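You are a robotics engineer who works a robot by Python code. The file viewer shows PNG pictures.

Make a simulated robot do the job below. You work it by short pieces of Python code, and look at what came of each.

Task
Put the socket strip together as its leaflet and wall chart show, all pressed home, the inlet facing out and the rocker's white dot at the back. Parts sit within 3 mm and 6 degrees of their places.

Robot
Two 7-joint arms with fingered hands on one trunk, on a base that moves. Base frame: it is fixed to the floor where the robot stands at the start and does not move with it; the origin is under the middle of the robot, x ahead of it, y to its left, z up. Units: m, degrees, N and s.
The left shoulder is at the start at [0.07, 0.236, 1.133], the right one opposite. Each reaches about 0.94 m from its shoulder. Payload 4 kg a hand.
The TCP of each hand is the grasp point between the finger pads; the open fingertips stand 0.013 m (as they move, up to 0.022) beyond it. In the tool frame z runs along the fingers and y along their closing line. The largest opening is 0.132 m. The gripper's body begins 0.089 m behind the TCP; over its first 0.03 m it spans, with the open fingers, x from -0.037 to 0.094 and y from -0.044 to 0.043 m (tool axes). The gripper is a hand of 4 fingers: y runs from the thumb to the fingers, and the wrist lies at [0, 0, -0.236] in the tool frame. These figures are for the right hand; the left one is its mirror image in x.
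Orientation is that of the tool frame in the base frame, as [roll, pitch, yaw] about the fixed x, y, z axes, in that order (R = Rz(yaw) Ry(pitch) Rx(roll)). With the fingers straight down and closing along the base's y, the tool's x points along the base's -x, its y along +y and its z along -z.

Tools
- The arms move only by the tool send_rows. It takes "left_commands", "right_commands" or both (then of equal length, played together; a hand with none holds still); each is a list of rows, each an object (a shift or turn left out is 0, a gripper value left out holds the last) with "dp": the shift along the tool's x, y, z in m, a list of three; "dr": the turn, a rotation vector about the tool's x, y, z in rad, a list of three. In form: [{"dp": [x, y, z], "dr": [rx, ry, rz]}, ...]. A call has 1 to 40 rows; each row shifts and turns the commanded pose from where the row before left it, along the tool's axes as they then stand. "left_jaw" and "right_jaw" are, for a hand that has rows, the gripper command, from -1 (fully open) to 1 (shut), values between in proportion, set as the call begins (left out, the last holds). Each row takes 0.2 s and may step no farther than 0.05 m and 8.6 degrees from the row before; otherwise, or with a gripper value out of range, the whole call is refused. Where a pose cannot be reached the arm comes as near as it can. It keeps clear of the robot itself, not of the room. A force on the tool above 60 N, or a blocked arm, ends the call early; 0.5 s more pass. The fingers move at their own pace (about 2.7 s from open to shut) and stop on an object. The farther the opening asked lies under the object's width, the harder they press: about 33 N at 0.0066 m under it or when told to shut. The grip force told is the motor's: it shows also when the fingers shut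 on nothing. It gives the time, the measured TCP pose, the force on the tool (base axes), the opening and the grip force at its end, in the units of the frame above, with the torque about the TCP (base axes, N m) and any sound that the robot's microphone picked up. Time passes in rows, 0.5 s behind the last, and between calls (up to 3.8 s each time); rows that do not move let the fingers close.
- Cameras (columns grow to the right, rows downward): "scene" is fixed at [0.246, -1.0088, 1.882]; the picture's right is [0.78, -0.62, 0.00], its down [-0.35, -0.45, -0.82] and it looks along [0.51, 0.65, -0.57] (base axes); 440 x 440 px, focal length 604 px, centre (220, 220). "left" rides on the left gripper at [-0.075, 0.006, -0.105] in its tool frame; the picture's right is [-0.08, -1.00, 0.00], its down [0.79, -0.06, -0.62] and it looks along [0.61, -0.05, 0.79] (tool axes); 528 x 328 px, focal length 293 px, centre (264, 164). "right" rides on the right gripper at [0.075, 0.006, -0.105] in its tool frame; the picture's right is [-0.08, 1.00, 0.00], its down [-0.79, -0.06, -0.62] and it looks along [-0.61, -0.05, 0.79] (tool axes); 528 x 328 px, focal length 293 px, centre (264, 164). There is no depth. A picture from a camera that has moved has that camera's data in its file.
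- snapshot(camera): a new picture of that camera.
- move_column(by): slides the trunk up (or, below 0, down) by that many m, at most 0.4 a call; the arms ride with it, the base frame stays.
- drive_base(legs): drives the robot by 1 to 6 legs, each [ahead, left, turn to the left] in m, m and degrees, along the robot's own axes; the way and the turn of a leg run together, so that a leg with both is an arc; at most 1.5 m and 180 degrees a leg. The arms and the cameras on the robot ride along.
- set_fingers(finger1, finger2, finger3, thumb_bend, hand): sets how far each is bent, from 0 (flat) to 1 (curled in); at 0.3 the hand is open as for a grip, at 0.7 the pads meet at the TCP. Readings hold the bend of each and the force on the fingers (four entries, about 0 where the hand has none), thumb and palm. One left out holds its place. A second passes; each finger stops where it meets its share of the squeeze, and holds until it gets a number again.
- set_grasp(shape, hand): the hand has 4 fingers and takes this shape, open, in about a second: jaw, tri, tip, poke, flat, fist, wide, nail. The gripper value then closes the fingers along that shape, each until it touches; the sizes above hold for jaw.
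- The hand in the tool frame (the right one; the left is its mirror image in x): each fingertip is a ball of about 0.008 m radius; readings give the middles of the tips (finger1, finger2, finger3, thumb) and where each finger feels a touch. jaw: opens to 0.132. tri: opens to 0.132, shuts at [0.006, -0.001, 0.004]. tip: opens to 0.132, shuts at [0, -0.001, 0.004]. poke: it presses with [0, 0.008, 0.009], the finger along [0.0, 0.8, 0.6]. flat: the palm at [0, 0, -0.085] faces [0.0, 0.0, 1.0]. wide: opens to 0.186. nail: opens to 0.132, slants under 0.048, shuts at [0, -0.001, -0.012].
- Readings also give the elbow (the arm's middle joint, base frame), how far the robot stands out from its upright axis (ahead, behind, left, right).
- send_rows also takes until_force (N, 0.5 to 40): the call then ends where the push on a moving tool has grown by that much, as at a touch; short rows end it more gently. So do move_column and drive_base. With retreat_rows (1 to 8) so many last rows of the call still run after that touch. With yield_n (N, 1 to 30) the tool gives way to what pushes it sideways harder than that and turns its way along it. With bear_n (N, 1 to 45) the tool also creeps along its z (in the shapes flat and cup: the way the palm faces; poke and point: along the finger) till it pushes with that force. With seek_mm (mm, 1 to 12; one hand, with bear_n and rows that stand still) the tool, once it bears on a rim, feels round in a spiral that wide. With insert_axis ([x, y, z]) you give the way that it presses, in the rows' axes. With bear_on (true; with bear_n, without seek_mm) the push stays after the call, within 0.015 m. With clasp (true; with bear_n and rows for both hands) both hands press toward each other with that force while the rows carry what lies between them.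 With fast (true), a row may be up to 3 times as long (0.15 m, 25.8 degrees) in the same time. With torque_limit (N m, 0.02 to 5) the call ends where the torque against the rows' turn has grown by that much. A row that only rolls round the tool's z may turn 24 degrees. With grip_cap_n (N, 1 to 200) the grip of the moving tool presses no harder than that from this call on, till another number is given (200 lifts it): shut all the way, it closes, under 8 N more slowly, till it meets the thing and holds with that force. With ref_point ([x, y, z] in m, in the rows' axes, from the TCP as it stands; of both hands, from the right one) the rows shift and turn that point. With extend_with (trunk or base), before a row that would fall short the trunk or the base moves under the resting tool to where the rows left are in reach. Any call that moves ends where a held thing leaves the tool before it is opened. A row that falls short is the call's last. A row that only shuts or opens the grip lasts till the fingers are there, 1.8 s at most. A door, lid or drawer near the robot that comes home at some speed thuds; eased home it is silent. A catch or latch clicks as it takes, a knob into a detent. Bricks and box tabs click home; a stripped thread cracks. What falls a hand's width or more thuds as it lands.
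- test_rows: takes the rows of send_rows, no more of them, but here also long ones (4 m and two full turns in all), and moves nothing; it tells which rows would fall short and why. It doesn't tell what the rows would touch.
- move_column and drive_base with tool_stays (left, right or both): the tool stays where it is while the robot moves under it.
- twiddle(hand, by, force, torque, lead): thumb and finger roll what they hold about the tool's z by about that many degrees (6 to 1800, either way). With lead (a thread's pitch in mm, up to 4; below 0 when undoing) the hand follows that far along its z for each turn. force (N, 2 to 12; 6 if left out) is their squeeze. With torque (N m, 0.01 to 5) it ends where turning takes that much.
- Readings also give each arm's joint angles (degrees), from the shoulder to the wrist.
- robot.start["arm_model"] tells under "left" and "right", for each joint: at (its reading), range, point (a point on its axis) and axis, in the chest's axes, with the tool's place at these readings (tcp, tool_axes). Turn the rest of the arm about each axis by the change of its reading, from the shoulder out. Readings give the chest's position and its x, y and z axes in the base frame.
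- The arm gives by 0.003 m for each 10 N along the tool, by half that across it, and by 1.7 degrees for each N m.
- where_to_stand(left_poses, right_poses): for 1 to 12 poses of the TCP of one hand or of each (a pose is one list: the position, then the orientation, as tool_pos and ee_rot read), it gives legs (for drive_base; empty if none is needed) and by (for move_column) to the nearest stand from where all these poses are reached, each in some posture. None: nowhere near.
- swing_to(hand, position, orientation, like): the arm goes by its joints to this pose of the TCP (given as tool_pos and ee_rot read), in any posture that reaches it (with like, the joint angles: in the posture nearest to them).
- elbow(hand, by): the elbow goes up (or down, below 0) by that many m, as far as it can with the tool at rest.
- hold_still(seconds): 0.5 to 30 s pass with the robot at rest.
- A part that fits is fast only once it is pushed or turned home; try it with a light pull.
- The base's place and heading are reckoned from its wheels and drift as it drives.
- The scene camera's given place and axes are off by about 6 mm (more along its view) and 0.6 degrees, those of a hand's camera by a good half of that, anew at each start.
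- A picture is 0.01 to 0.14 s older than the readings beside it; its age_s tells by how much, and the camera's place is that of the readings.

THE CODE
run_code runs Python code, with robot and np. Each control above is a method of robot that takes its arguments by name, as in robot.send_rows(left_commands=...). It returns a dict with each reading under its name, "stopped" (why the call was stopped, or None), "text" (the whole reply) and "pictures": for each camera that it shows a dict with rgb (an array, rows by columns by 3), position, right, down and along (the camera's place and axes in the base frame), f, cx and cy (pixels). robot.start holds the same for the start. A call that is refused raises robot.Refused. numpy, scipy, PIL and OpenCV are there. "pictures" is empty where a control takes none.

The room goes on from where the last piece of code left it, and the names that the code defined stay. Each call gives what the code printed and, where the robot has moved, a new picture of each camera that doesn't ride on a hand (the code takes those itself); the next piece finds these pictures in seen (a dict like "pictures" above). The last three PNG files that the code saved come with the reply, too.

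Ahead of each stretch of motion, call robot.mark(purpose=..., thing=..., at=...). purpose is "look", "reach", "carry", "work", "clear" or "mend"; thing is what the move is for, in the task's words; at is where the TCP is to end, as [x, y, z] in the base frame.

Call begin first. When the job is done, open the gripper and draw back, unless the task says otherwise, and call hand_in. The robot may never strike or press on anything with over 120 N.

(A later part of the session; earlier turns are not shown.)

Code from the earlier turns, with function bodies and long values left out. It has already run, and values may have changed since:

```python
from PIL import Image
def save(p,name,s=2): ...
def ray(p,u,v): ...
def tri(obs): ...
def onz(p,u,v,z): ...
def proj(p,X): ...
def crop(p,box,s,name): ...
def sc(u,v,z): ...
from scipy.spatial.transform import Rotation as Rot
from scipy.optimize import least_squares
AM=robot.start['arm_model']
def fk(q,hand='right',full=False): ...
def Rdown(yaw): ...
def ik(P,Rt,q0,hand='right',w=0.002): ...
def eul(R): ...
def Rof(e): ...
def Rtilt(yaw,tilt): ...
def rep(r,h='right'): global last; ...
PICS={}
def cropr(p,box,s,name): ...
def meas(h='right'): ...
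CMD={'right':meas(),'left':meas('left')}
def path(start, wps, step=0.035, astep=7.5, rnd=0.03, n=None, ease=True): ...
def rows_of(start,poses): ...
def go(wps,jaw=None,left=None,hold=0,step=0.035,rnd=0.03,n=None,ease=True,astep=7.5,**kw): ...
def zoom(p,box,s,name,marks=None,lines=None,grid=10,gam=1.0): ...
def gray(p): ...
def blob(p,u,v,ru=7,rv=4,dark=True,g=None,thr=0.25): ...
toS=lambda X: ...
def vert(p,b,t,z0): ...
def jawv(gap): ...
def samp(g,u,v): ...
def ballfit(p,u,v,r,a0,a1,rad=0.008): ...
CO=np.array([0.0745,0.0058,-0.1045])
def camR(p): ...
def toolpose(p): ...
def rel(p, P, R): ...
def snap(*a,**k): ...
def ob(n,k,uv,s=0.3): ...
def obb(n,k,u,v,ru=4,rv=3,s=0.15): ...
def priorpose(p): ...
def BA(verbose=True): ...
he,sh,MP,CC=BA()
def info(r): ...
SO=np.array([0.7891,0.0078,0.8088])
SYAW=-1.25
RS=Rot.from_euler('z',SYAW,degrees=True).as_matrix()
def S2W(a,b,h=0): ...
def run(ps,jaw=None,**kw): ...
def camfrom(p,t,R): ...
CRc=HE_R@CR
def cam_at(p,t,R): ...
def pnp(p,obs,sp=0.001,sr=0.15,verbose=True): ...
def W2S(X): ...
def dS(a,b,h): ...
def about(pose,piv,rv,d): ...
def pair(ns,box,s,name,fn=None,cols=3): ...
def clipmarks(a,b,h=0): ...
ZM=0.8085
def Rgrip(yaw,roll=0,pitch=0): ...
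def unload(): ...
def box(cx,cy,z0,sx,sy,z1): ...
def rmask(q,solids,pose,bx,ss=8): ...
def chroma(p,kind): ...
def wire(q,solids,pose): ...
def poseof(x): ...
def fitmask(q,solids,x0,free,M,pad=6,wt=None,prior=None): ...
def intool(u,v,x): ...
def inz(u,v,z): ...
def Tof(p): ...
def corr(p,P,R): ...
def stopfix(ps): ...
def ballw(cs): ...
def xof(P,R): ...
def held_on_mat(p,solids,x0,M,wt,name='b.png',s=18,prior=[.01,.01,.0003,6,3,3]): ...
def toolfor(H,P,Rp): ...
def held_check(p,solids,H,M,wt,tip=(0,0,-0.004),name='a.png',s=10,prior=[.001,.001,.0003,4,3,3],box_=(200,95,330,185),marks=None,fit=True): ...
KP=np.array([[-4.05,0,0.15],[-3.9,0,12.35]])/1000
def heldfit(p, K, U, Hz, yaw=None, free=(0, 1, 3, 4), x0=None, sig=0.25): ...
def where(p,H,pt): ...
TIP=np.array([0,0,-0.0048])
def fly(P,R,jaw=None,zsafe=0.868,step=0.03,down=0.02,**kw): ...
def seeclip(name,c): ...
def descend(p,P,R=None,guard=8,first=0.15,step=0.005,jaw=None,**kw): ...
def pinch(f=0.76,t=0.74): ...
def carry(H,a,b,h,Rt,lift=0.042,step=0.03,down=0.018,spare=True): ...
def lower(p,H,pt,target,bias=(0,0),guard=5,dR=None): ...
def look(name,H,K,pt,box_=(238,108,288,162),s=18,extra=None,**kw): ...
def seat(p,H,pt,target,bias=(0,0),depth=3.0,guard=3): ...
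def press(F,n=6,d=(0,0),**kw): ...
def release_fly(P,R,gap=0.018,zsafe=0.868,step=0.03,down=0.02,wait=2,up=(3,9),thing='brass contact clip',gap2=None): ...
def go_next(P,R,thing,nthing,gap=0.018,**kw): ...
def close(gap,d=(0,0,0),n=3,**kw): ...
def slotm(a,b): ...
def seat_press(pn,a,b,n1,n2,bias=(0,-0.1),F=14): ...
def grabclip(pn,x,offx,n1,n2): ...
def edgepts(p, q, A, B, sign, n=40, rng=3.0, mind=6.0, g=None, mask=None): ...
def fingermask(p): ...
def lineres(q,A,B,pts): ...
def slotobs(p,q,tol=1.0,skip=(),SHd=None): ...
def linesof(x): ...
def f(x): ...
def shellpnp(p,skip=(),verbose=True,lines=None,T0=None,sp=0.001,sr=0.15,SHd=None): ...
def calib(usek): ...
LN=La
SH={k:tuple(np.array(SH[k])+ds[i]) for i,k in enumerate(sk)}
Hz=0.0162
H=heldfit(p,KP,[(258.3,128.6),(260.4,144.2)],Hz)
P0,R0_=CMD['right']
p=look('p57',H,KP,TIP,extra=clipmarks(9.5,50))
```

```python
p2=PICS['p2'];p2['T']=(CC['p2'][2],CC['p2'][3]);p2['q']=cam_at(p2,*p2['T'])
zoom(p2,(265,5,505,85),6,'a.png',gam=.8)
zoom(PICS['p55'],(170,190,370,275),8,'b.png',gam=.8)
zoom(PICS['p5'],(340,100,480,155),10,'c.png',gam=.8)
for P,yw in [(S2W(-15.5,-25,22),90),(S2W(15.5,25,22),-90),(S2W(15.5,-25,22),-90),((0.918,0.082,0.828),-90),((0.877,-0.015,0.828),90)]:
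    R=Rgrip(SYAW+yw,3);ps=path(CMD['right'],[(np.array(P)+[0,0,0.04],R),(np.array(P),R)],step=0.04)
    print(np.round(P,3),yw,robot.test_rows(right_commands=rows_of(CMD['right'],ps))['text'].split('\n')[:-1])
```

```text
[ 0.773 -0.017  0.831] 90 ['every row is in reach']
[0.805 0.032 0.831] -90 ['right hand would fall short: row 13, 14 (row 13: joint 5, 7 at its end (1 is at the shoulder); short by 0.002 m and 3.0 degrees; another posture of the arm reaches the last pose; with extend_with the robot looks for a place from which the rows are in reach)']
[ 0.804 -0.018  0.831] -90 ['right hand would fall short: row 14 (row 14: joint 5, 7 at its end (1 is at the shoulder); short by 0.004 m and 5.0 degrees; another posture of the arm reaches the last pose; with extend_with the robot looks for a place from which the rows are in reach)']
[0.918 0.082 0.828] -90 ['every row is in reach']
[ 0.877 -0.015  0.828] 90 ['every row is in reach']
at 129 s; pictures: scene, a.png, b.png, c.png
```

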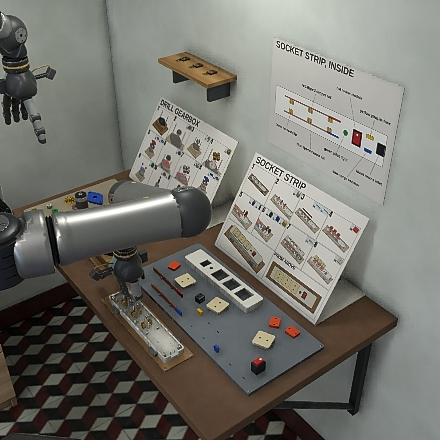

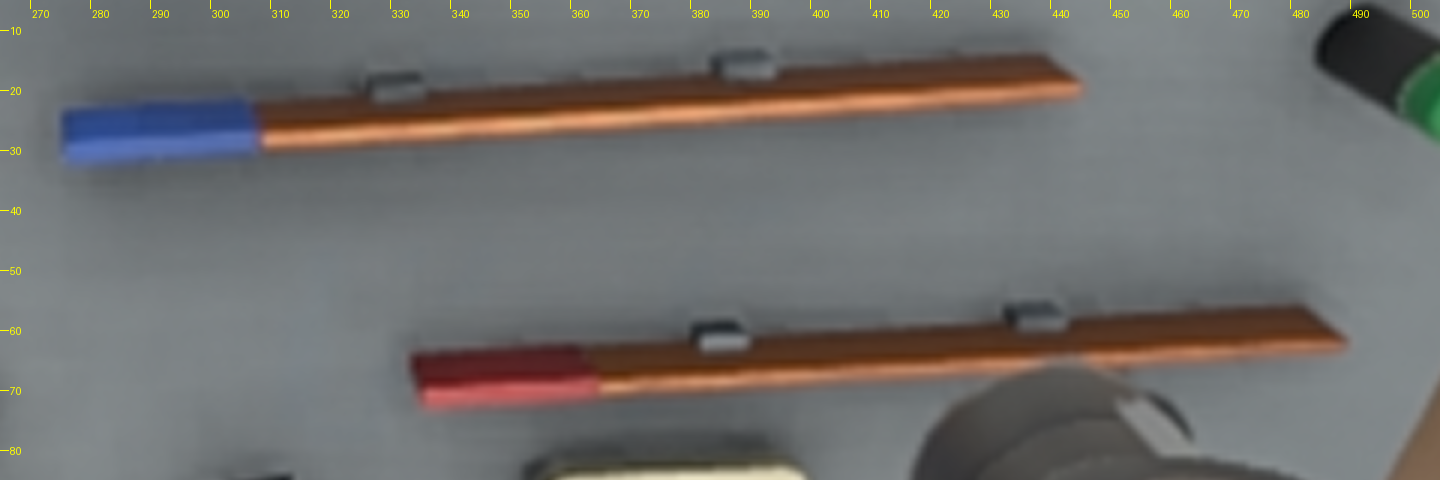

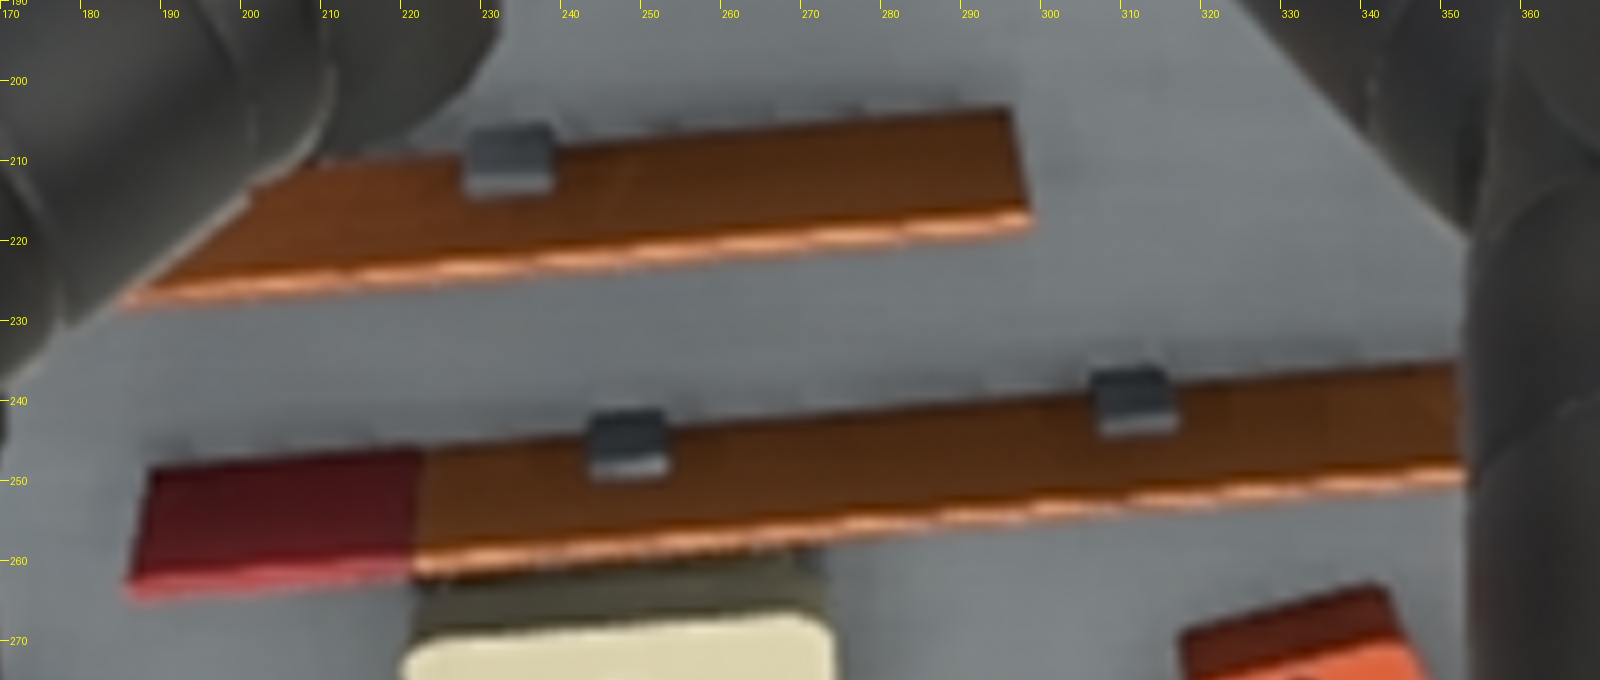

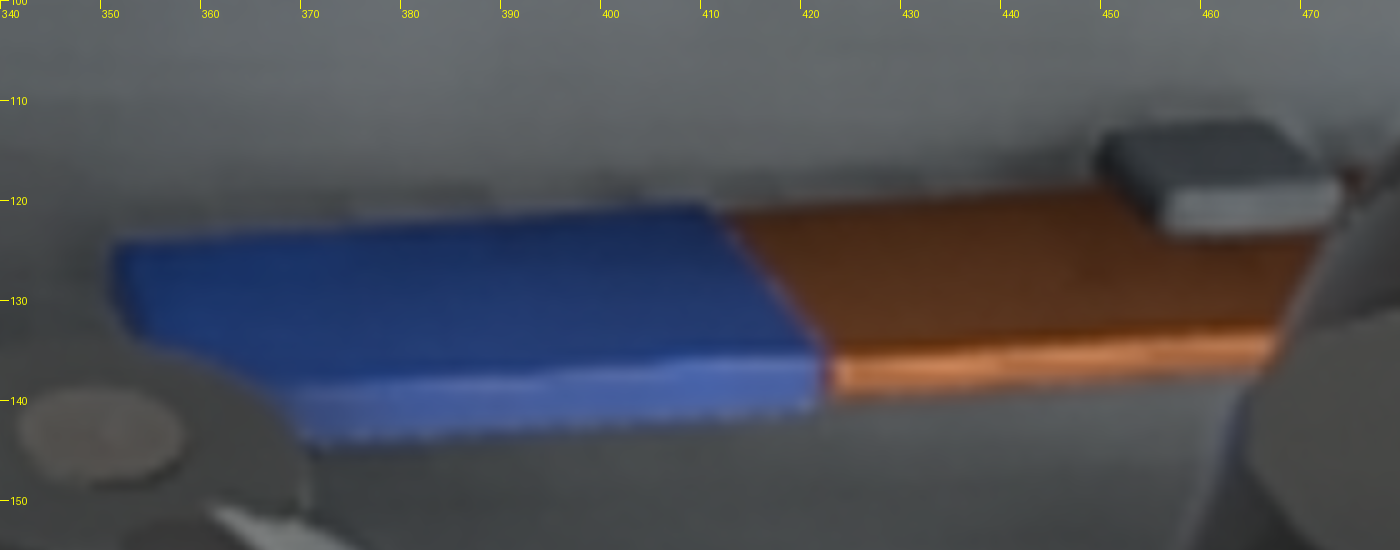

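```python
q2=PICS['p2']['q'];q55=PICS['p55']['q'];q3=PICS['p3']['q'];q5=PICS['p5']['q']
for k,o in {'blue end top':[(q2,445.3,19.7),(q55,299,217.3)],'blue end bot':[(q2,439.3,14),(q55,296.3,203.3)],'blue tip top':[(q2,275.4,30.7),(q3,238.4,177.5)],'blue tip bot':[(q2,275.4,23.5),(q3,239.4,167),(q5,351.2,124.3)],'blue junction':[(q2,308,28),(q3,270,175.8),(q5,422.2,137.8)],
 'red tip top':[(q2,335,71.2),(q55,185.7,263.7)],'red tip bot':[(q2,333.5,64),(q55,188.6,248.5)],'red junction':[(q2,364.9,69.2),(q55,221.5,260.7)],'holder blue L':[(q2,389.7,16.5),(q55,233.5,213)],'holder blue R':[(q2,331.2,20.2),(q5,465,120.7)],'holder red R':[(q2,385.5,62),(q55,248.5,248.3)],'holder red L':[(q2,438.5,58.5),(q55,312.2,243)]}.items():
    X,e=tri(o);print(k,X,W2S(X).round(1),e)
print('red end top',W2S(onz(q2,489.5,62.3,0.8205)))
print('thick copper',W2S(onz(q5,440,134.7,.8205))-W2S(onz(q5,440,139,.8205)),'sleeve',W2S(onz(q5,400,136.7,.8205))-W2S(onz(q5,400,142.3,.8205)))
def family(P,R,chest,hand='right'):
    rg=np.array(AM[hand]['range']);out=[];q=np.array(last['right_joint angles'])
    Rb=Rot.from_euler('z',0.35,degrees=True).as_matrix();Pc=Rb.T@(np.array(P)-chest);Rc=Rb.T@R
    for j3 in range(-140,21,10):
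        def f(z):
            qq=np.r_[z[:2],j3,z[2:]];p_,r_=fk(qq,hand);return np.r_[p_-Pc,0.2*Rot.from_matrix(r_@Rc.T).as_rotvec()]
        s=least_squares(f,np.r_[q[:2],q[3:6],q[6]] if out else np.r_[q[:2],q[3:6],170]);q=np.r_[s.x[:2],j3,s.x[2:]]
        out.append(q);print(q.round(0),'ok' if (q>rg[:,0]).all() and (q<rg[:,1]).all() else '--',round(s.cost,6),(fk(q,hand,True)[2][3]+chest).round(2))
family(S2W(15.5,25,22),Rgrip(SYAW-90,3),np.array([0.39,0.107,1.256]))
```

```text
blue end top [0.8786 0.076  0.82  ] [88.  70.2 11.2] [0.0, 0.0]
blue end bot [0.8777 0.076  0.8076] [87.1 70.1 -1.2] [0.0002, 0.0002]
blue tip top [ 0.8757 -0.068   0.8205] [ 88.2 -73.9  11.7] [0.0001, 0.0001]
blue tip bot [ 0.8739 -0.0677  0.8077] [ 86.5 -73.6  -1.1] [0.0002, 0.0002, 0.0002]
blue junction [ 0.8755 -0.0401  0.8211] [ 87.4 -46.   12.3] [0.0, 0.0001, 0.0001]
red tip top [ 0.9178 -0.0131  0.8204] [129.1 -18.1  11.6] [0.0002, 0.0002]
red tip bot [ 0.9166 -0.0125  0.8075] [127.9 -17.5  -1.3] [0.0, 0.0]
red junction [0.9178 0.0149 0.8208] [128.6   9.9  12. ] [0.0002, 0.0002]
holder blue L [0.8746 0.0311 0.8135] [84.9 25.2  4.7] [0.0002, 0.0002]
holder blue R [ 0.873  -0.0193  0.8143] [ 84.5 -25.3   5.5] [0.0, 0.0]
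holder red R [0.916  0.0361 0.8132] [126.2  31.    4.4] [0.0002, 0.0002]
holder red L [0.9166 0.0858 0.8135] [125.7  80.8   4.7] [0.0003, 0.0003]
red end top [128.7657 125.4435  11.7   ]
thick copper [-2.2864 -0.6326  0.    ] sleeve [-2.9987 -0.5904  0.    ]
[ 111.    7. -140.  117.  -40.   -2.  192.] -- 0.0 [ 0.79 -0.15  1.36]
[ 104.   14. -130.  116.  -52.   -5.  188.] -- 0.0 [ 0.79 -0.19  1.32]
[  96.   19. -120.  115.  -62.   -9.  184.] -- 0.0 [ 0.79 -0.22  1.28]
[  88.   23. -110.  114.  -72.  -13.  181.] -- 0.0 [ 0.79 -0.24  1.24]
[  80.   25. -100.  113.  -80.  -17.  179.] -- 0.0 [ 0.78 -0.25  1.2 ]
[ 72.  25. -90. 112. -89. -21. 178.] -- 0.0 [ 0.77 -0.25  1.16]
[ 64.  25. -80. 110. -97. -25. 176.] -- 0.0 [ 0.76 -0.25  1.12]
[  56.   23.  -70.  109. -106.  -30.  176.] -- 0.0 [ 0.74 -0.24  1.08]
[  49.   19.  -60.  107. -115.  -35.  177.] -- 0.0 [ 0.72 -0.22  1.05]
[  42.   14.  -50.  105. -127.  -41.  179.] -- 0.0 [ 0.7  -0.19  1.02]
[  36.    7.  -40.  103. -141.  -47.  184.] -- 0.0 [ 0.68 -0.15  0.99]
[  30.   -3.  -30.  101. -162.  -53.  196.] -- 0.0 [ 0.65 -0.09  0.97]
[  24.  -16.  -20.  100. -192.  -54.  216.] -- 0.0 [ 0.62 -0.02  0.97]
[  19.  -30.  -10.  103. -218.  -47.  231.] -- 0.0 [0.58 0.05 0.98]
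[  16.  -42.    0.  106. -237.  -39.  237.] -- 0.0 [0.56 0.1  1.02]
[  17.  -52.   10.  108. -250.  -32.  239.] -- 0.0 [0.55 0.14 1.06]
[  20.  -59.   20.  110. -259.  -27.  239.] -- 0.0 [0.55 0.16 1.09]
at 129 s; pictures: none, as the robot has not moved
```

```python
rg=np.array(AM['right']['range']);Rb=Rot.from_euler('z',0.35,degrees=True).as_matrix()
def ikw(P,R,chest,q0=(90,25,-112,112,-68,-10,100)):
    q,e=ik(Rb.T@(np.array(P)-chest),Rb.T@R,np.array(q0,float));return q.round(0),round(e,4)
for h in (1.256,1.33,1.36,1.39):
    ch=np.array([0.39,0.107,h]);print(h)
    for nm,P,yw,j7 in [('red place',S2W(15.5,25,22),-90,165),('red hover',S2W(15.5,25,55),-90,165),('red pick',(0.918,0.086,0.828),-90,150),('sh far',(1.05,-0.29,0.825),0,20),('sh2',(1.04,-0.235,0.825),-40,60),('cover',(1.04,-0.03,0.83),-90,130)]:
        print('  ',nm,*ikw(P,Rgrip(SYAW+yw,3),ch,(80,25,-112,90,-68,-10,j7)))
```

```text
1.256
   red place [ 74.  28. -92. 111. -84. -18. 172.] 0.0125
   red hover [ 78.  29. -92. 113. -84. -13. 172.] 0.0198
   red pick [  88.   11. -109.   85.  -70.   -3.  166.] 0.0
   sh far [  87.   30. -120.   39.  -66.   25.   16.] 0.0
   sh2 [  88.   34. -113.   56.  -65.   13.   67.] 0.0
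   cover [  87.   14. -110.   58.  -69.    6.  137.] 0.0
1.33
   red place [  74.   23. -106.  105.  -71.  -22.  172.] 0.0001
   red hover [ 68.  26. -92. 107. -84. -25. 172.] 0.0018
   red pick [  75.   10. -103.   75.  -70.  -13.  156.] 0.0
   sh far [  78.   22. -130.   26.  -55.   35.   21.] 0.0001
   sh2 [  76.   29. -106.   43.  -63.   10.   59.] 0.0
   cover [  75.   11. -100.   45.  -69.   -3.  126.] 0.0
1.36
   red place [  70.   23. -105.  101.  -70.  -25.  168.] 0.0
   red hover [  74.   23. -105.  105.  -73.  -23.  172.] 0.0001
   red pick [ 69.   9. -99.  70. -70. -18. 151.] 0.0
   sh far [  75.   19. -140.   23.  -44.   43.   30.] 0.0001
   sh2 [  73.   25. -106.   35.  -61.   11.   56.] 0.0
   cover [ 70.   8. -92.  36. -68.  -9. 118.] 0.0
1.39
   red place [  63.   23. -101.   96.  -69.  -30.  161.] 0.0
   red hover [  70.   23. -106.  101.  -70.  -25.  168.] 0.0
   red pick [ 62.   9. -92.  64. -70. -24. 143.] 0.0
   sh far [  69.   16. -147.   14.  -35.   49.   37.] 0.0024
   sh2 [  71.   20. -115.   27.  -55.   19.   59.] 0.0001
   cover [ 43.   3. -18.  40. -49. -72.  62.] 0.0
at 129 s; pictures: none, as the robot has not moved
```

```python
HE=np.array([0.0015,0.002,-0.002]);SO_n=SO.copy();ZM_n=ZM
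def cam_at(p,t,R):
    q=dict(p);q.pop('q',None);q['position']=t+R@(CO+HE);C=R@CRc;q['right'],q['down'],q['along']=C[:,0],C[:,1],C[:,2];return q
SO=SO_n+Rdown(SYAW)@HE;ZM=ZM_n-HE[2];print(SO,ZM)
for n,p in PICS.items():
    if 'T' in p: p['q']=cam_at(p,*p['T'])
P0,R0_=CMD['right'];z=meas()[0][2]-0.0005
robot.mark(purpose='clear',thing='brass contact clip',at=[P0[0],P0[1],0.965])
ps=[(np.array([P0[0],P0[1],z+h/1000]),R0_) for h in (0,0,3,9,16)]
r=run(ps,jaw=jawv(0.018));info(r)
r=rep(robot.move_column(by=0.125));CMD['right']=meas();CMD['left']=meas('left');print(r['chest position'])
robot.mark(purpose='reach',thing='blue-tipped copper rail',at=list(S2W(87.9,-25,17)))
r=rep(robot.set_grasp(shape='jaw',hand='right'));info(r)
p=snap('p58',3);q=shellpnp(p)
```

```text
[0.7876 0.0098 0.8108] 0.8105
t 130.0 stop: None | pos [0.7975, 0.0599, 0.8389] [178.0, 0.0, 178.5] F [-0.2, -0.1, 0.5] T [-0.02, -0.01, -0.01] gap 0.018 grip 0.1
   meas-cmd mm [-0.8  0.5 -0.5] deg [ 0.   -0.   -0.25]
right_finger forces: [0.1, 0.1, 0.0, 0.1, 0.0, 0.0]
right_fingertips: [[0.022, 0.1043, -0.0137], [0.0003, 0.0137, 0.005], [-0.0229, 0.1047, -0.0129], [-0.0005, -0.0148, 0.0021]]
right_joint angles: [90.7, 20.0, -110.4, 113.1, -69.1, -7.4, 93.4]
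t 132.0 stop: None | pos [0.7992, 0.0598, 0.9636] [178.1, -0.1, 178.5] F [0.2, 0.7, -0.4] T [0.01, -0.01, -0.01] gap 0.0187 grip 0.0
[0.3902, 0.1076, 1.3795]
t 132.9 stop: None | pos [0.7985, 0.0593, 0.9637] [178.1, -0.1, 178.5] F [0.8, -0.1, 0.1] T [-0.01, -0.02, -0.02] gap 0.1246 grip 0.1
right_finger forces: [0.1, 0.1, 0.0, 0.0, 0.0, 0.0]
right_fingertips: [[0.0228, 0.0748, 0.0049], [0.0002, 0.0715, 0.0063], [-0.0224, 0.0748, 0.0053], [0.0006, -0.0725, 0.0056]]
right_joint angles: [90.8, 20.0, -110.5, 113.2, -69.0, -7.4, 93.5]
loc: slots ['varA', 'varB', 'rkF', 'rkB', 'fuA', 'fuB', 'plF', 'plB'] edges {'backOut': 50, 'backIn': 44, 'frontIn': 36, 'frontBot': 17, 'matTop': 44, 'endOutL': 7, 'endInL': 8} med res 0.24 corr [ 0.18  0.39 -0.1  -0.02  0.06  0.05]
at 133 s; pictures: scene, p58.png
```

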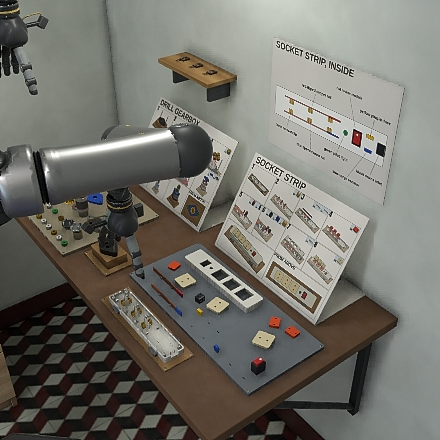

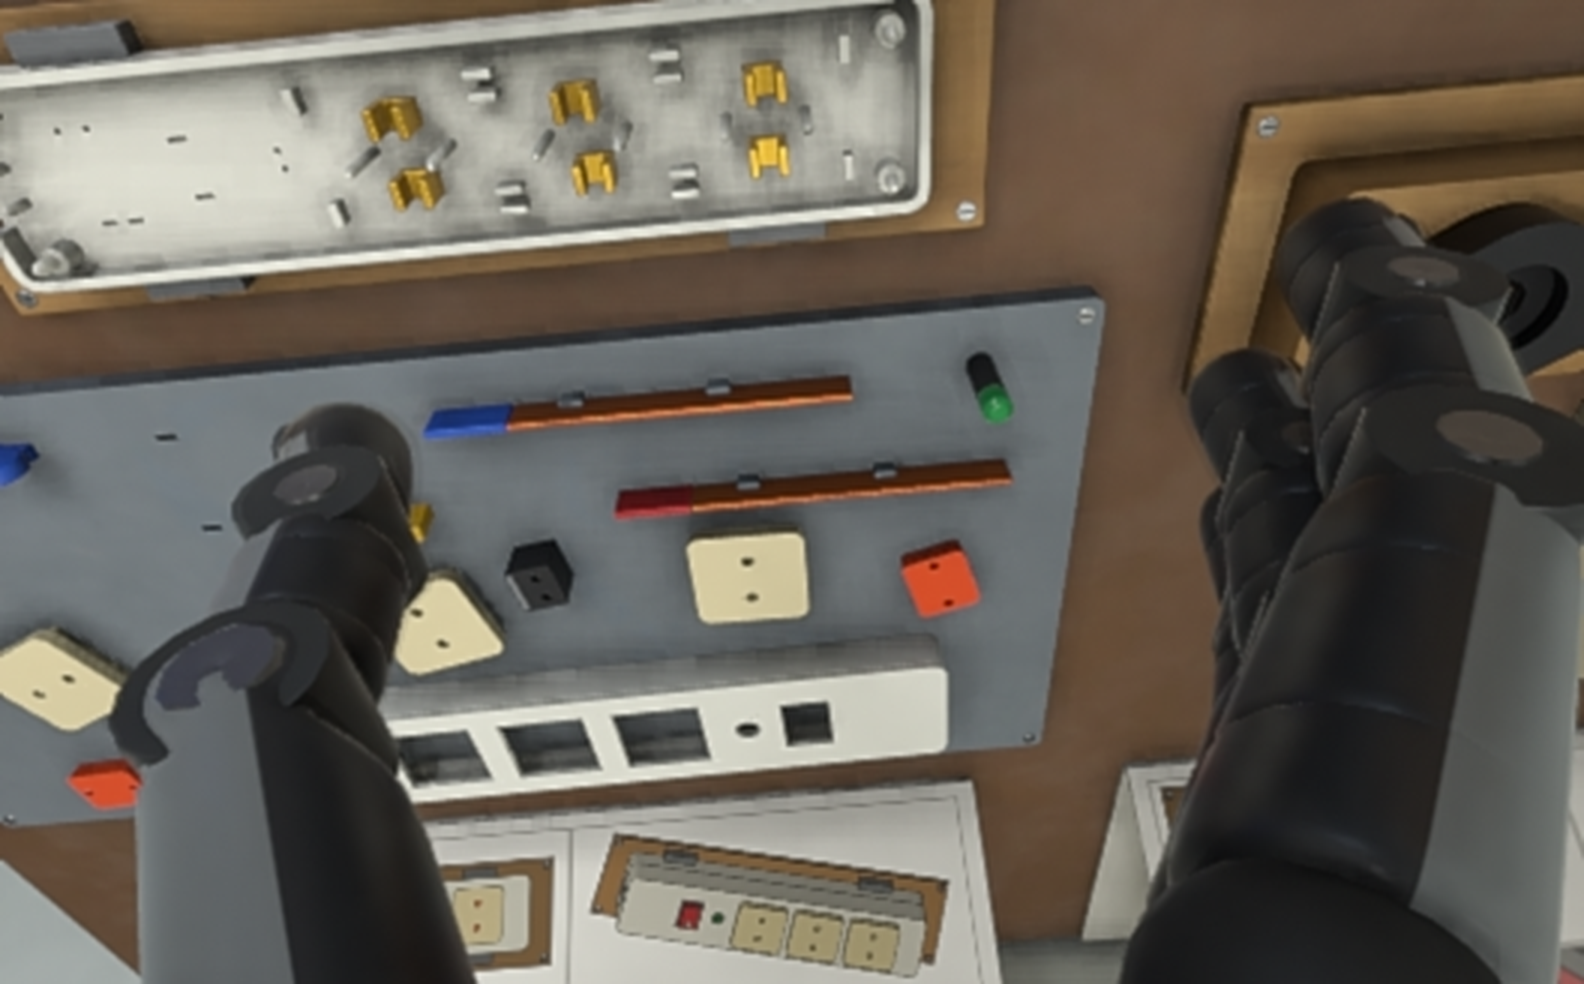

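```python
OFF=np.zeros(3)
Rr=Rgrip(SYAW+90,3);Pt=S2W(87.9,-25,40)
ps=path(CMD['right'],[(Pt+[0,0,0.025],Rr),(Pt,Rr)],step=0.03,rnd=0.02,astep=7.0);ps+=[ps[-1]]
r=run(ps,jaw=jawv(0.013));info(r)
p=snap('p59',3);p['T']=priorpose(p);q=p['q']=cam_at(p,*p['T'])
RAIL=[box(0,12.05,0,2.4,116.1,12),box(0,-60,0,3.0,28,12)]
zoom(p,(0,0,528,328),3,'p59.png',lines=[proj(q,np.array([S2W(*a),S2W(*b)])) for k,(a,b,s) in LN.items() if k!='matTop']+wire(q,RAIL,(S2W(87.9,0,-0.3),RS)),marks=[proj(q,S2W(*v)) for v in SH.values()],grid=20)
```

```text
t 136.7 stop: None | pos [0.8738, -0.0193, 0.8507] [176.8, -0.2, -91.0] F [0.9, -0.7, 0.0] T [0.05, 0.02, 0.0] gap 0.0124 grip 0.0
   meas-cmd mm [-1.2 -2.2 -0.1] deg [-0.2   0.2   0.25]
right_finger forces: [0.0, 0.1, 0.1, 0.0, 0.1, 0.1]
right_fingertips: [[0.0227, 0.0139, 0.0056], [0.0003, 0.0137, 0.0053], [-0.0228, 0.0144, 0.0058], [-0.0005, -0.0162, 0.0041]]
right_joint angles: [87.8, 18.4, -129.3, 89.5, -51.1, 1.0, -17.2]
at 137 s; pictures: scene, p59.png
```

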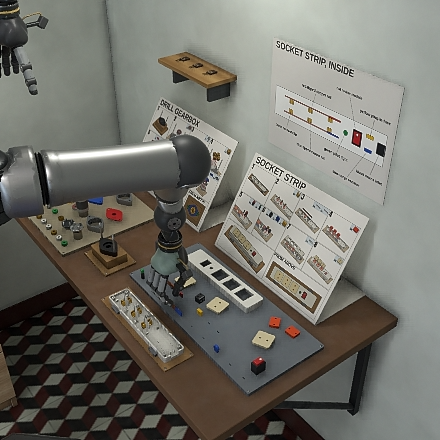

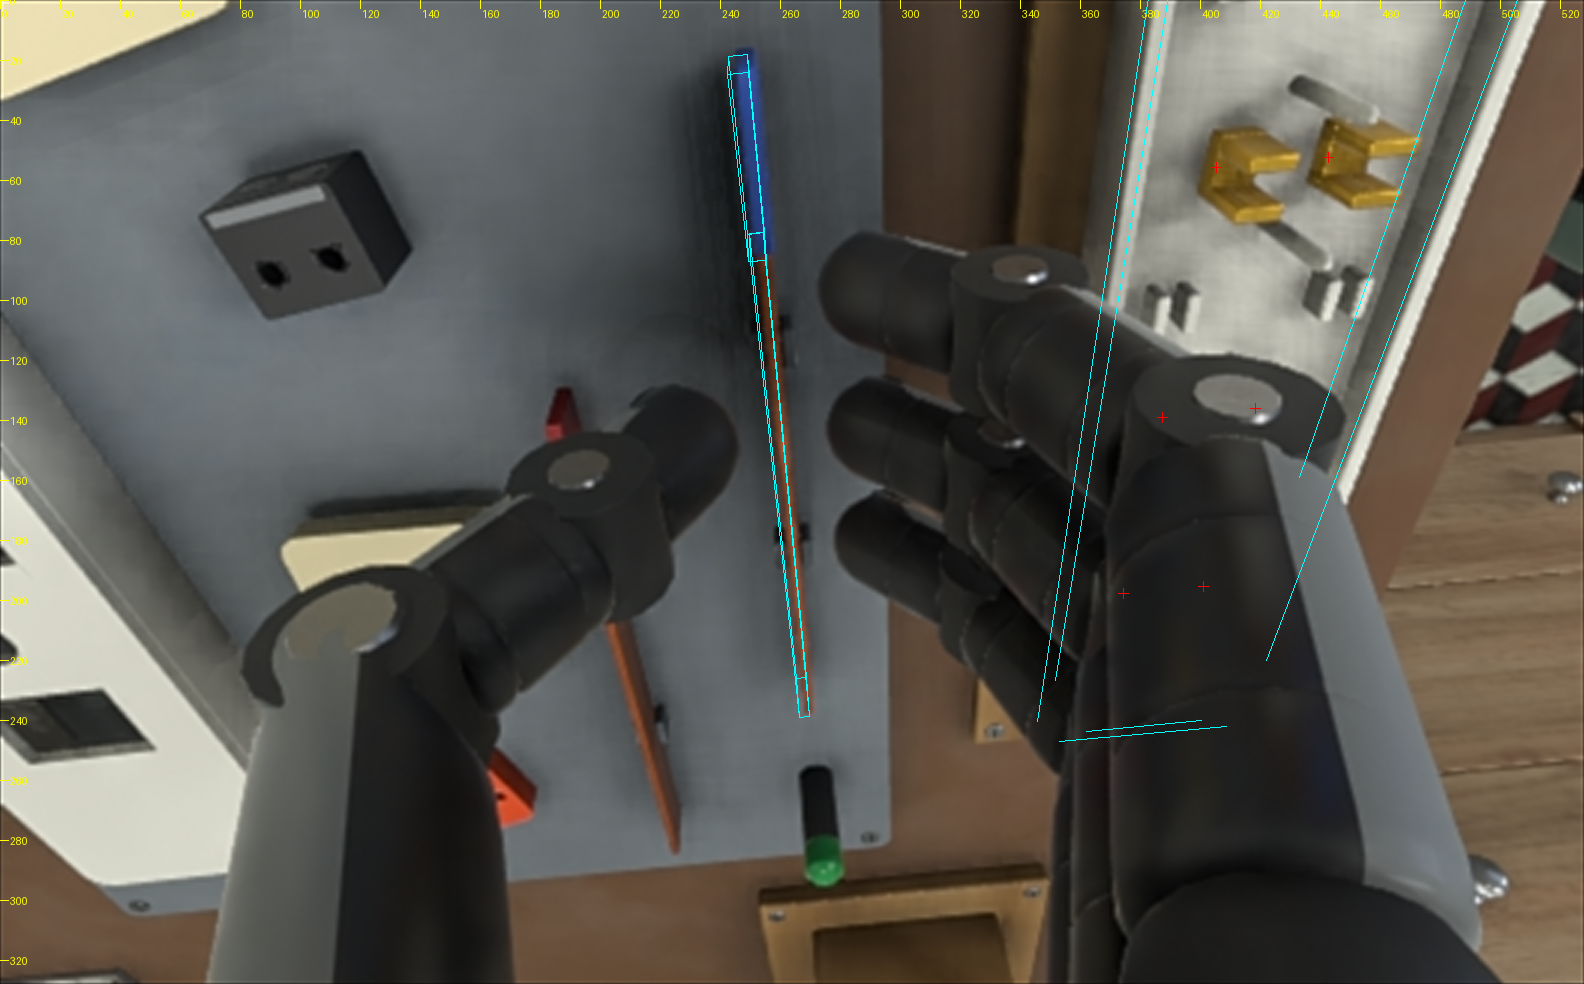

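```python
p=PICS['p59']
ims=[zoom(p,b,14,None,grid=5,gam=.7) for b in [(232,8,268,48),(236,66,272,106),(250,210,286,250)]]
def hcat(ims,name):
    im=Image.new('RGB',(sum(i.width for i in ims),max(i.height for i in ims)));x=0
    for i in ims: im.paste(i,(x,0));x+=i.width
    im.save(name)
hcat(ims,'a.png')
```

```text
at 137 s; pictures: a.png
```

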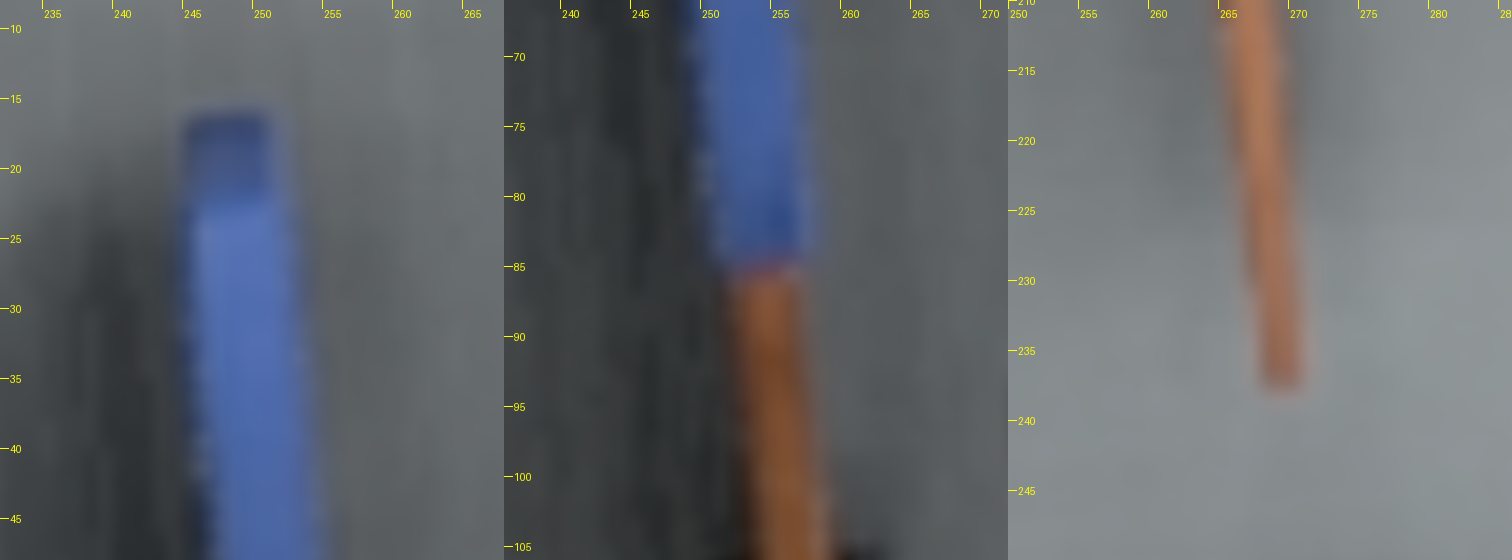

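```python
def kpfit(q,K,U,x0,free,prior=None,sig=0.25,verbose=True):
    x=np.array(x0,float);free=list(free);K=np.array(K,float)/1000;U=np.array(U,float)
    def f(z):
        y=x.copy();y[free]=z;P,Rp=poseof(y);r=((proj(q,P+K@Rp.T)-U)/sig).ravel()
        return r if prior is None else np.r_[r,(z-np.array(x0,float)[free])/np.array(prior)]
    s=least_squares(f,x[free],x_scale=np.array([.001]*3+[1]*3)[free]);x[free]=s.x
    if verbose: print('fit: shell',W2S(x[:3]).round(2),'ang',(x[3:]-[0,0,SYAW]).round(2),'res',(s.fun[:U.size]*sig).round(1))
    return x
KR=[(0,-74,0),(0,-74,12),(0,-46,12),(0,70.1,12)]
p=PICS['p59'];x=kpfit(p['q'],KR,[(248.2,16),(249,22.6),(254.4,85.3),(269.7,238)],[*S2W(87.9,0,-0.3),0,0,SYAW],[0,1,2,5],prior=[.003,.003,.001,2])
P,Rp=poseof(x);Rg=Rgrip(x[5]+90,3)
pin=P+Rp@np.array([0,-0.025,0.0133]);tool=pin-Rg@np.array([0,0.0007,0.004]);print('tool now',W2S(p['T'][0]),'target',W2S(tool))
descend(p,tool,Rg,guard=4)
p=snap('p60',3);p['T']=priorpose(p);q=p['q']=cam_at(p,*p['T']);print(W2S(p['T'][0]))
zoom(p,(200,0,340,280),4.5,'a.png',lines=wire(q,RAIL,(P,Rp)),gam=.7,grid=20)
hcat([zoom(p,b,14,None,grid=5,gam=.7) for b in [(230,0,266,50),(236,76,272,126),(250,235,286,285)]],'b.png')
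```

```text
fit: shell [86.8  -0.75 -0.41] ang [ 0.    0.   -0.04] res [ 0.1  0.4 -0.4 -0.3  0.4 -0.1 -0.1  0. ]
tool now [ 87.0333 -26.7292  39.7967] target [ 87.6858 -25.7502  16.8479]
t 138.4 stop: None | pos [0.8746, -0.0167, 0.8285] [177.0, 0.1, -91.5] F [0.3, 0.3, 0.1] T [0.02, 0.0, 0.0] gap 0.0123 grip 0.0
   meas-cmd mm [-1.1 -0.6  0.6] deg [-0.01  0.14  0.05]
right_finger forces: [0.1, 0.0, 0.1, 0.1, 0.0, 0.0]
right_fingertips: [[0.0227, 0.0139, 0.0056], [0.0003, 0.0137, 0.0053], [-0.0228, 0.0144, 0.0058], [-0.0005, -0.0162, 0.0041]]
right_joint angles: [82.8, 19.4, -125.1, 86.3, -53.1, -1.9, -20.5]
[ 87.2949 -24.6641  17.8411]
at 138 s; pictures: scene, p60.png, a.png, b.png
```

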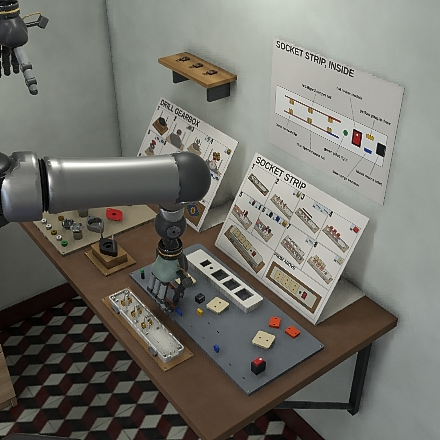

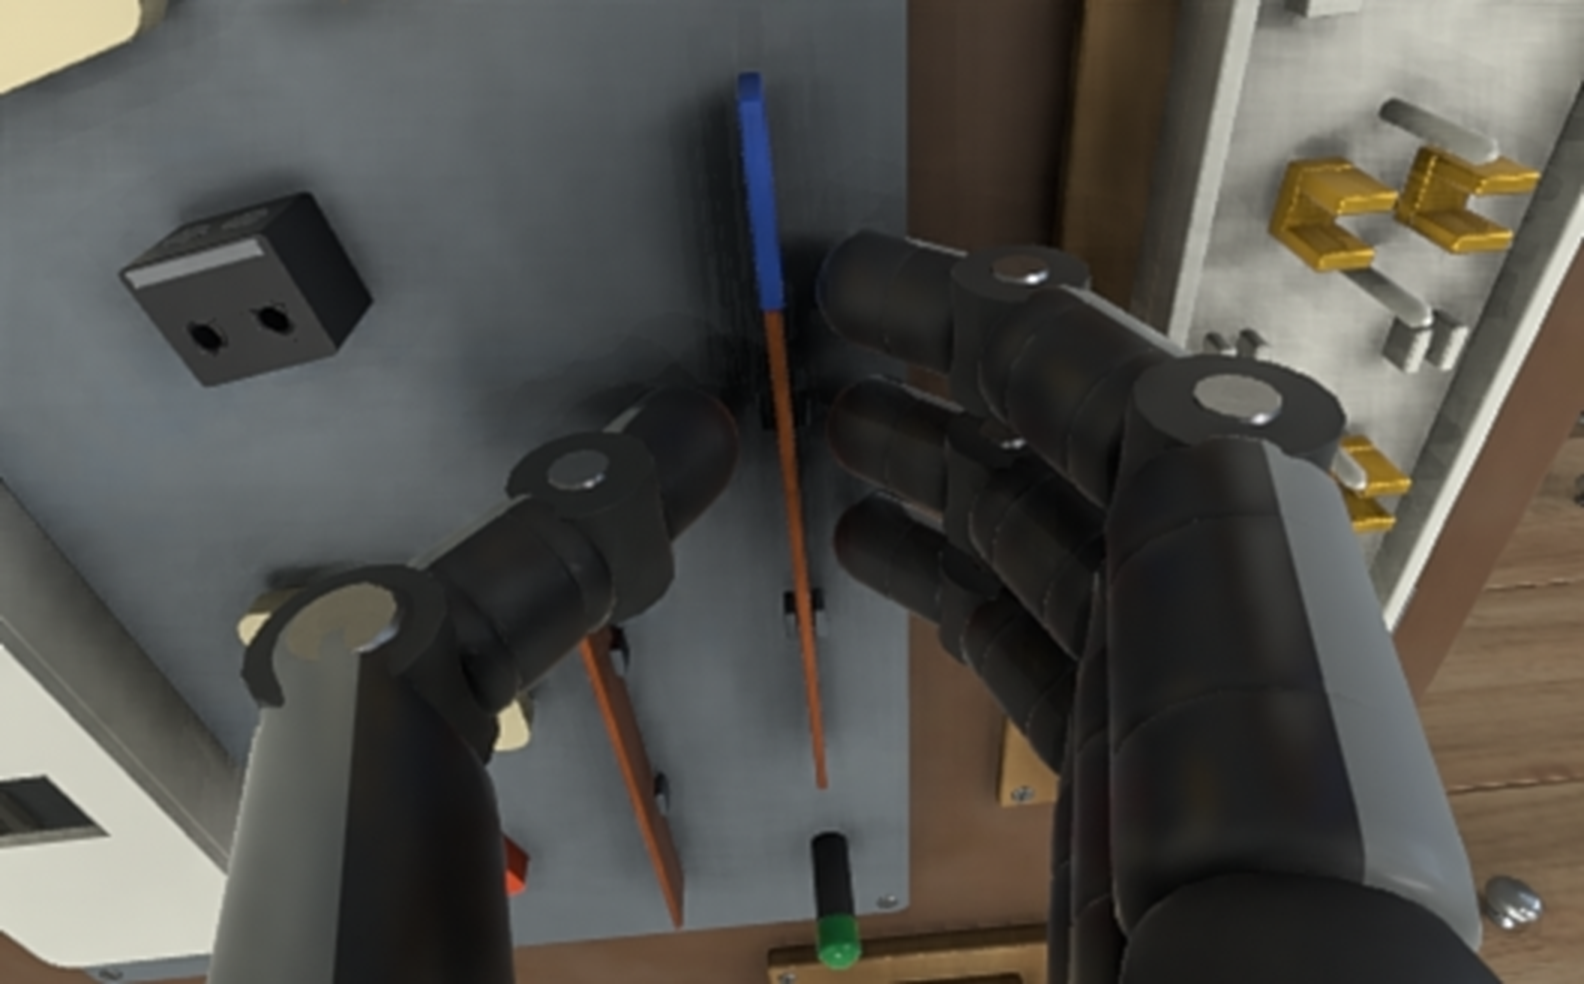

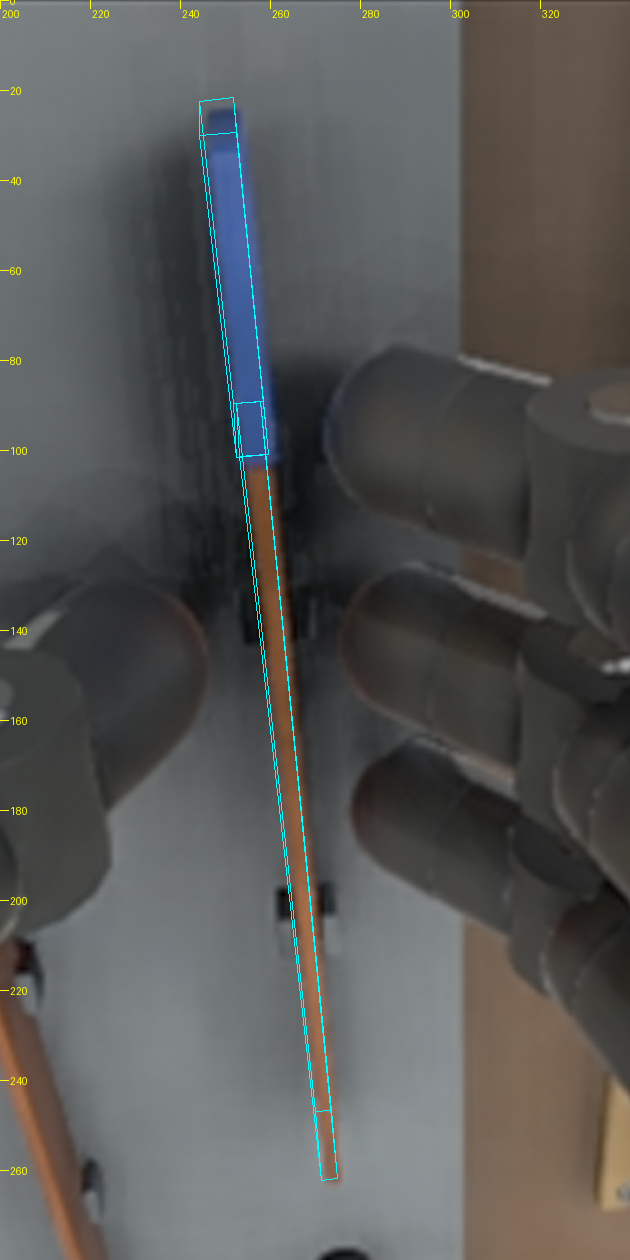

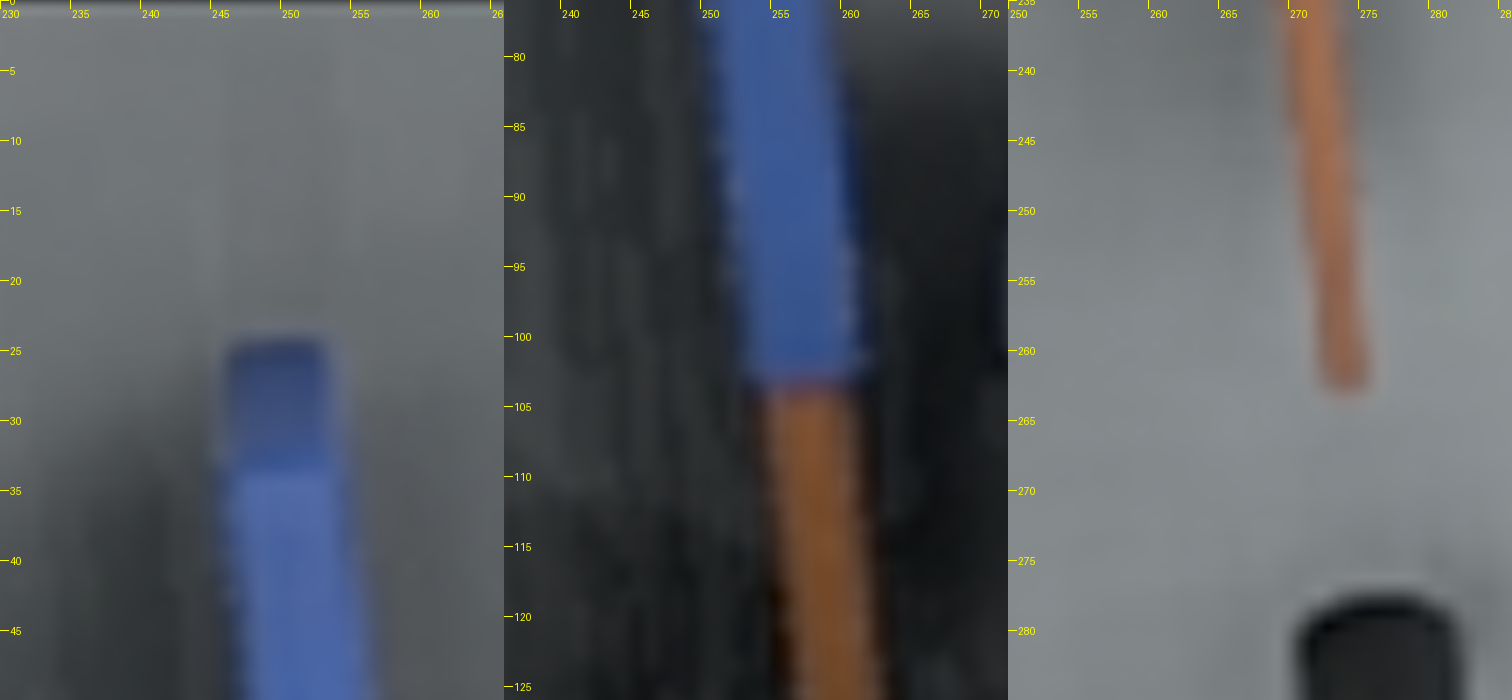

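```python
p=PICS['p60'];x=kpfit(p['q'],KR,[(249.7,24.2),(250,33.5),(257.7,103.3),(274.1,263)],[*S2W(87.3,0,-0.3),0,0,SYAW],[0,1,2,5],prior=[.003,.003,.001,2])
P,Rp=poseof(x);d=Rp.T@(p['T'][0]-P)*1000;print('tool in rail frame',d)
dz=float(np.clip(17.2-d[2],-1.2,0.5))
P0,R0_=CMD['right'];r=run([(P0+[0,0,dz/1000],R0_)]*4,jaw=1,grip_cap_n=20);info(r);print(r['right_bend'])
p=snap('p61',3);p['T']=priorpose(p);q=p['q']=cam_at(p,*p['T']);print(W2S(p['T'][0]))
hcat([zoom(p,b,14,None,grid=5,gam=.7) for b in [(230,0,266,50),(236,76,272,126),(250,235,286,285)]],'b.png')
```

```text
fit: shell [86.26  0.29 -0.37] ang [ 0.    0.   -0.01] res [ 0.   0.7  0.1 -0.7 -0.2  0.1  0.1 -0. ]
tool in rail frame [  1.0346 -24.9533  18.2103]
t 139.6 stop: None | pos [0.8737, -0.0157, 0.8284] [177.0, 0.0, -91.5] F [-2.4, -1.1, 0.9] T [-0.03, 0.03, 0.02] gap 0.0 grip 9.4
   meas-cmd mm [-2.   0.4  1.6] deg [-0.11  0.15  0.05]
right_mean force: [-0.9, -0.07, 0.84]
right_finger forces: [2.6, 3.5, 2.6, 0.0, 5.7, 0.0]
right_fingertips: [[0.023, 0.0072, 0.0043], [0.0, 0.0065, 0.004], [-0.0235, 0.0062, 0.0048], [0.0004, -0.0095, 0.003]]
right_touch: [[0.023, -0.0004, 0.0048], [0.0, 0.003, 0.0105], [-0.0227, 0.0003, 0.0058], [0.0, -0.0028, 0.0038]]
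right_joint angles: [82.7, 19.3, -125.1, 86.1, -53.0, -1.8, -20.6]
[0.7, 0.7, 0.71, 0.69]
[ 86.5435 -23.8602  17.6319]
at 140 s; pictures: scene, p61.png, b.png
```

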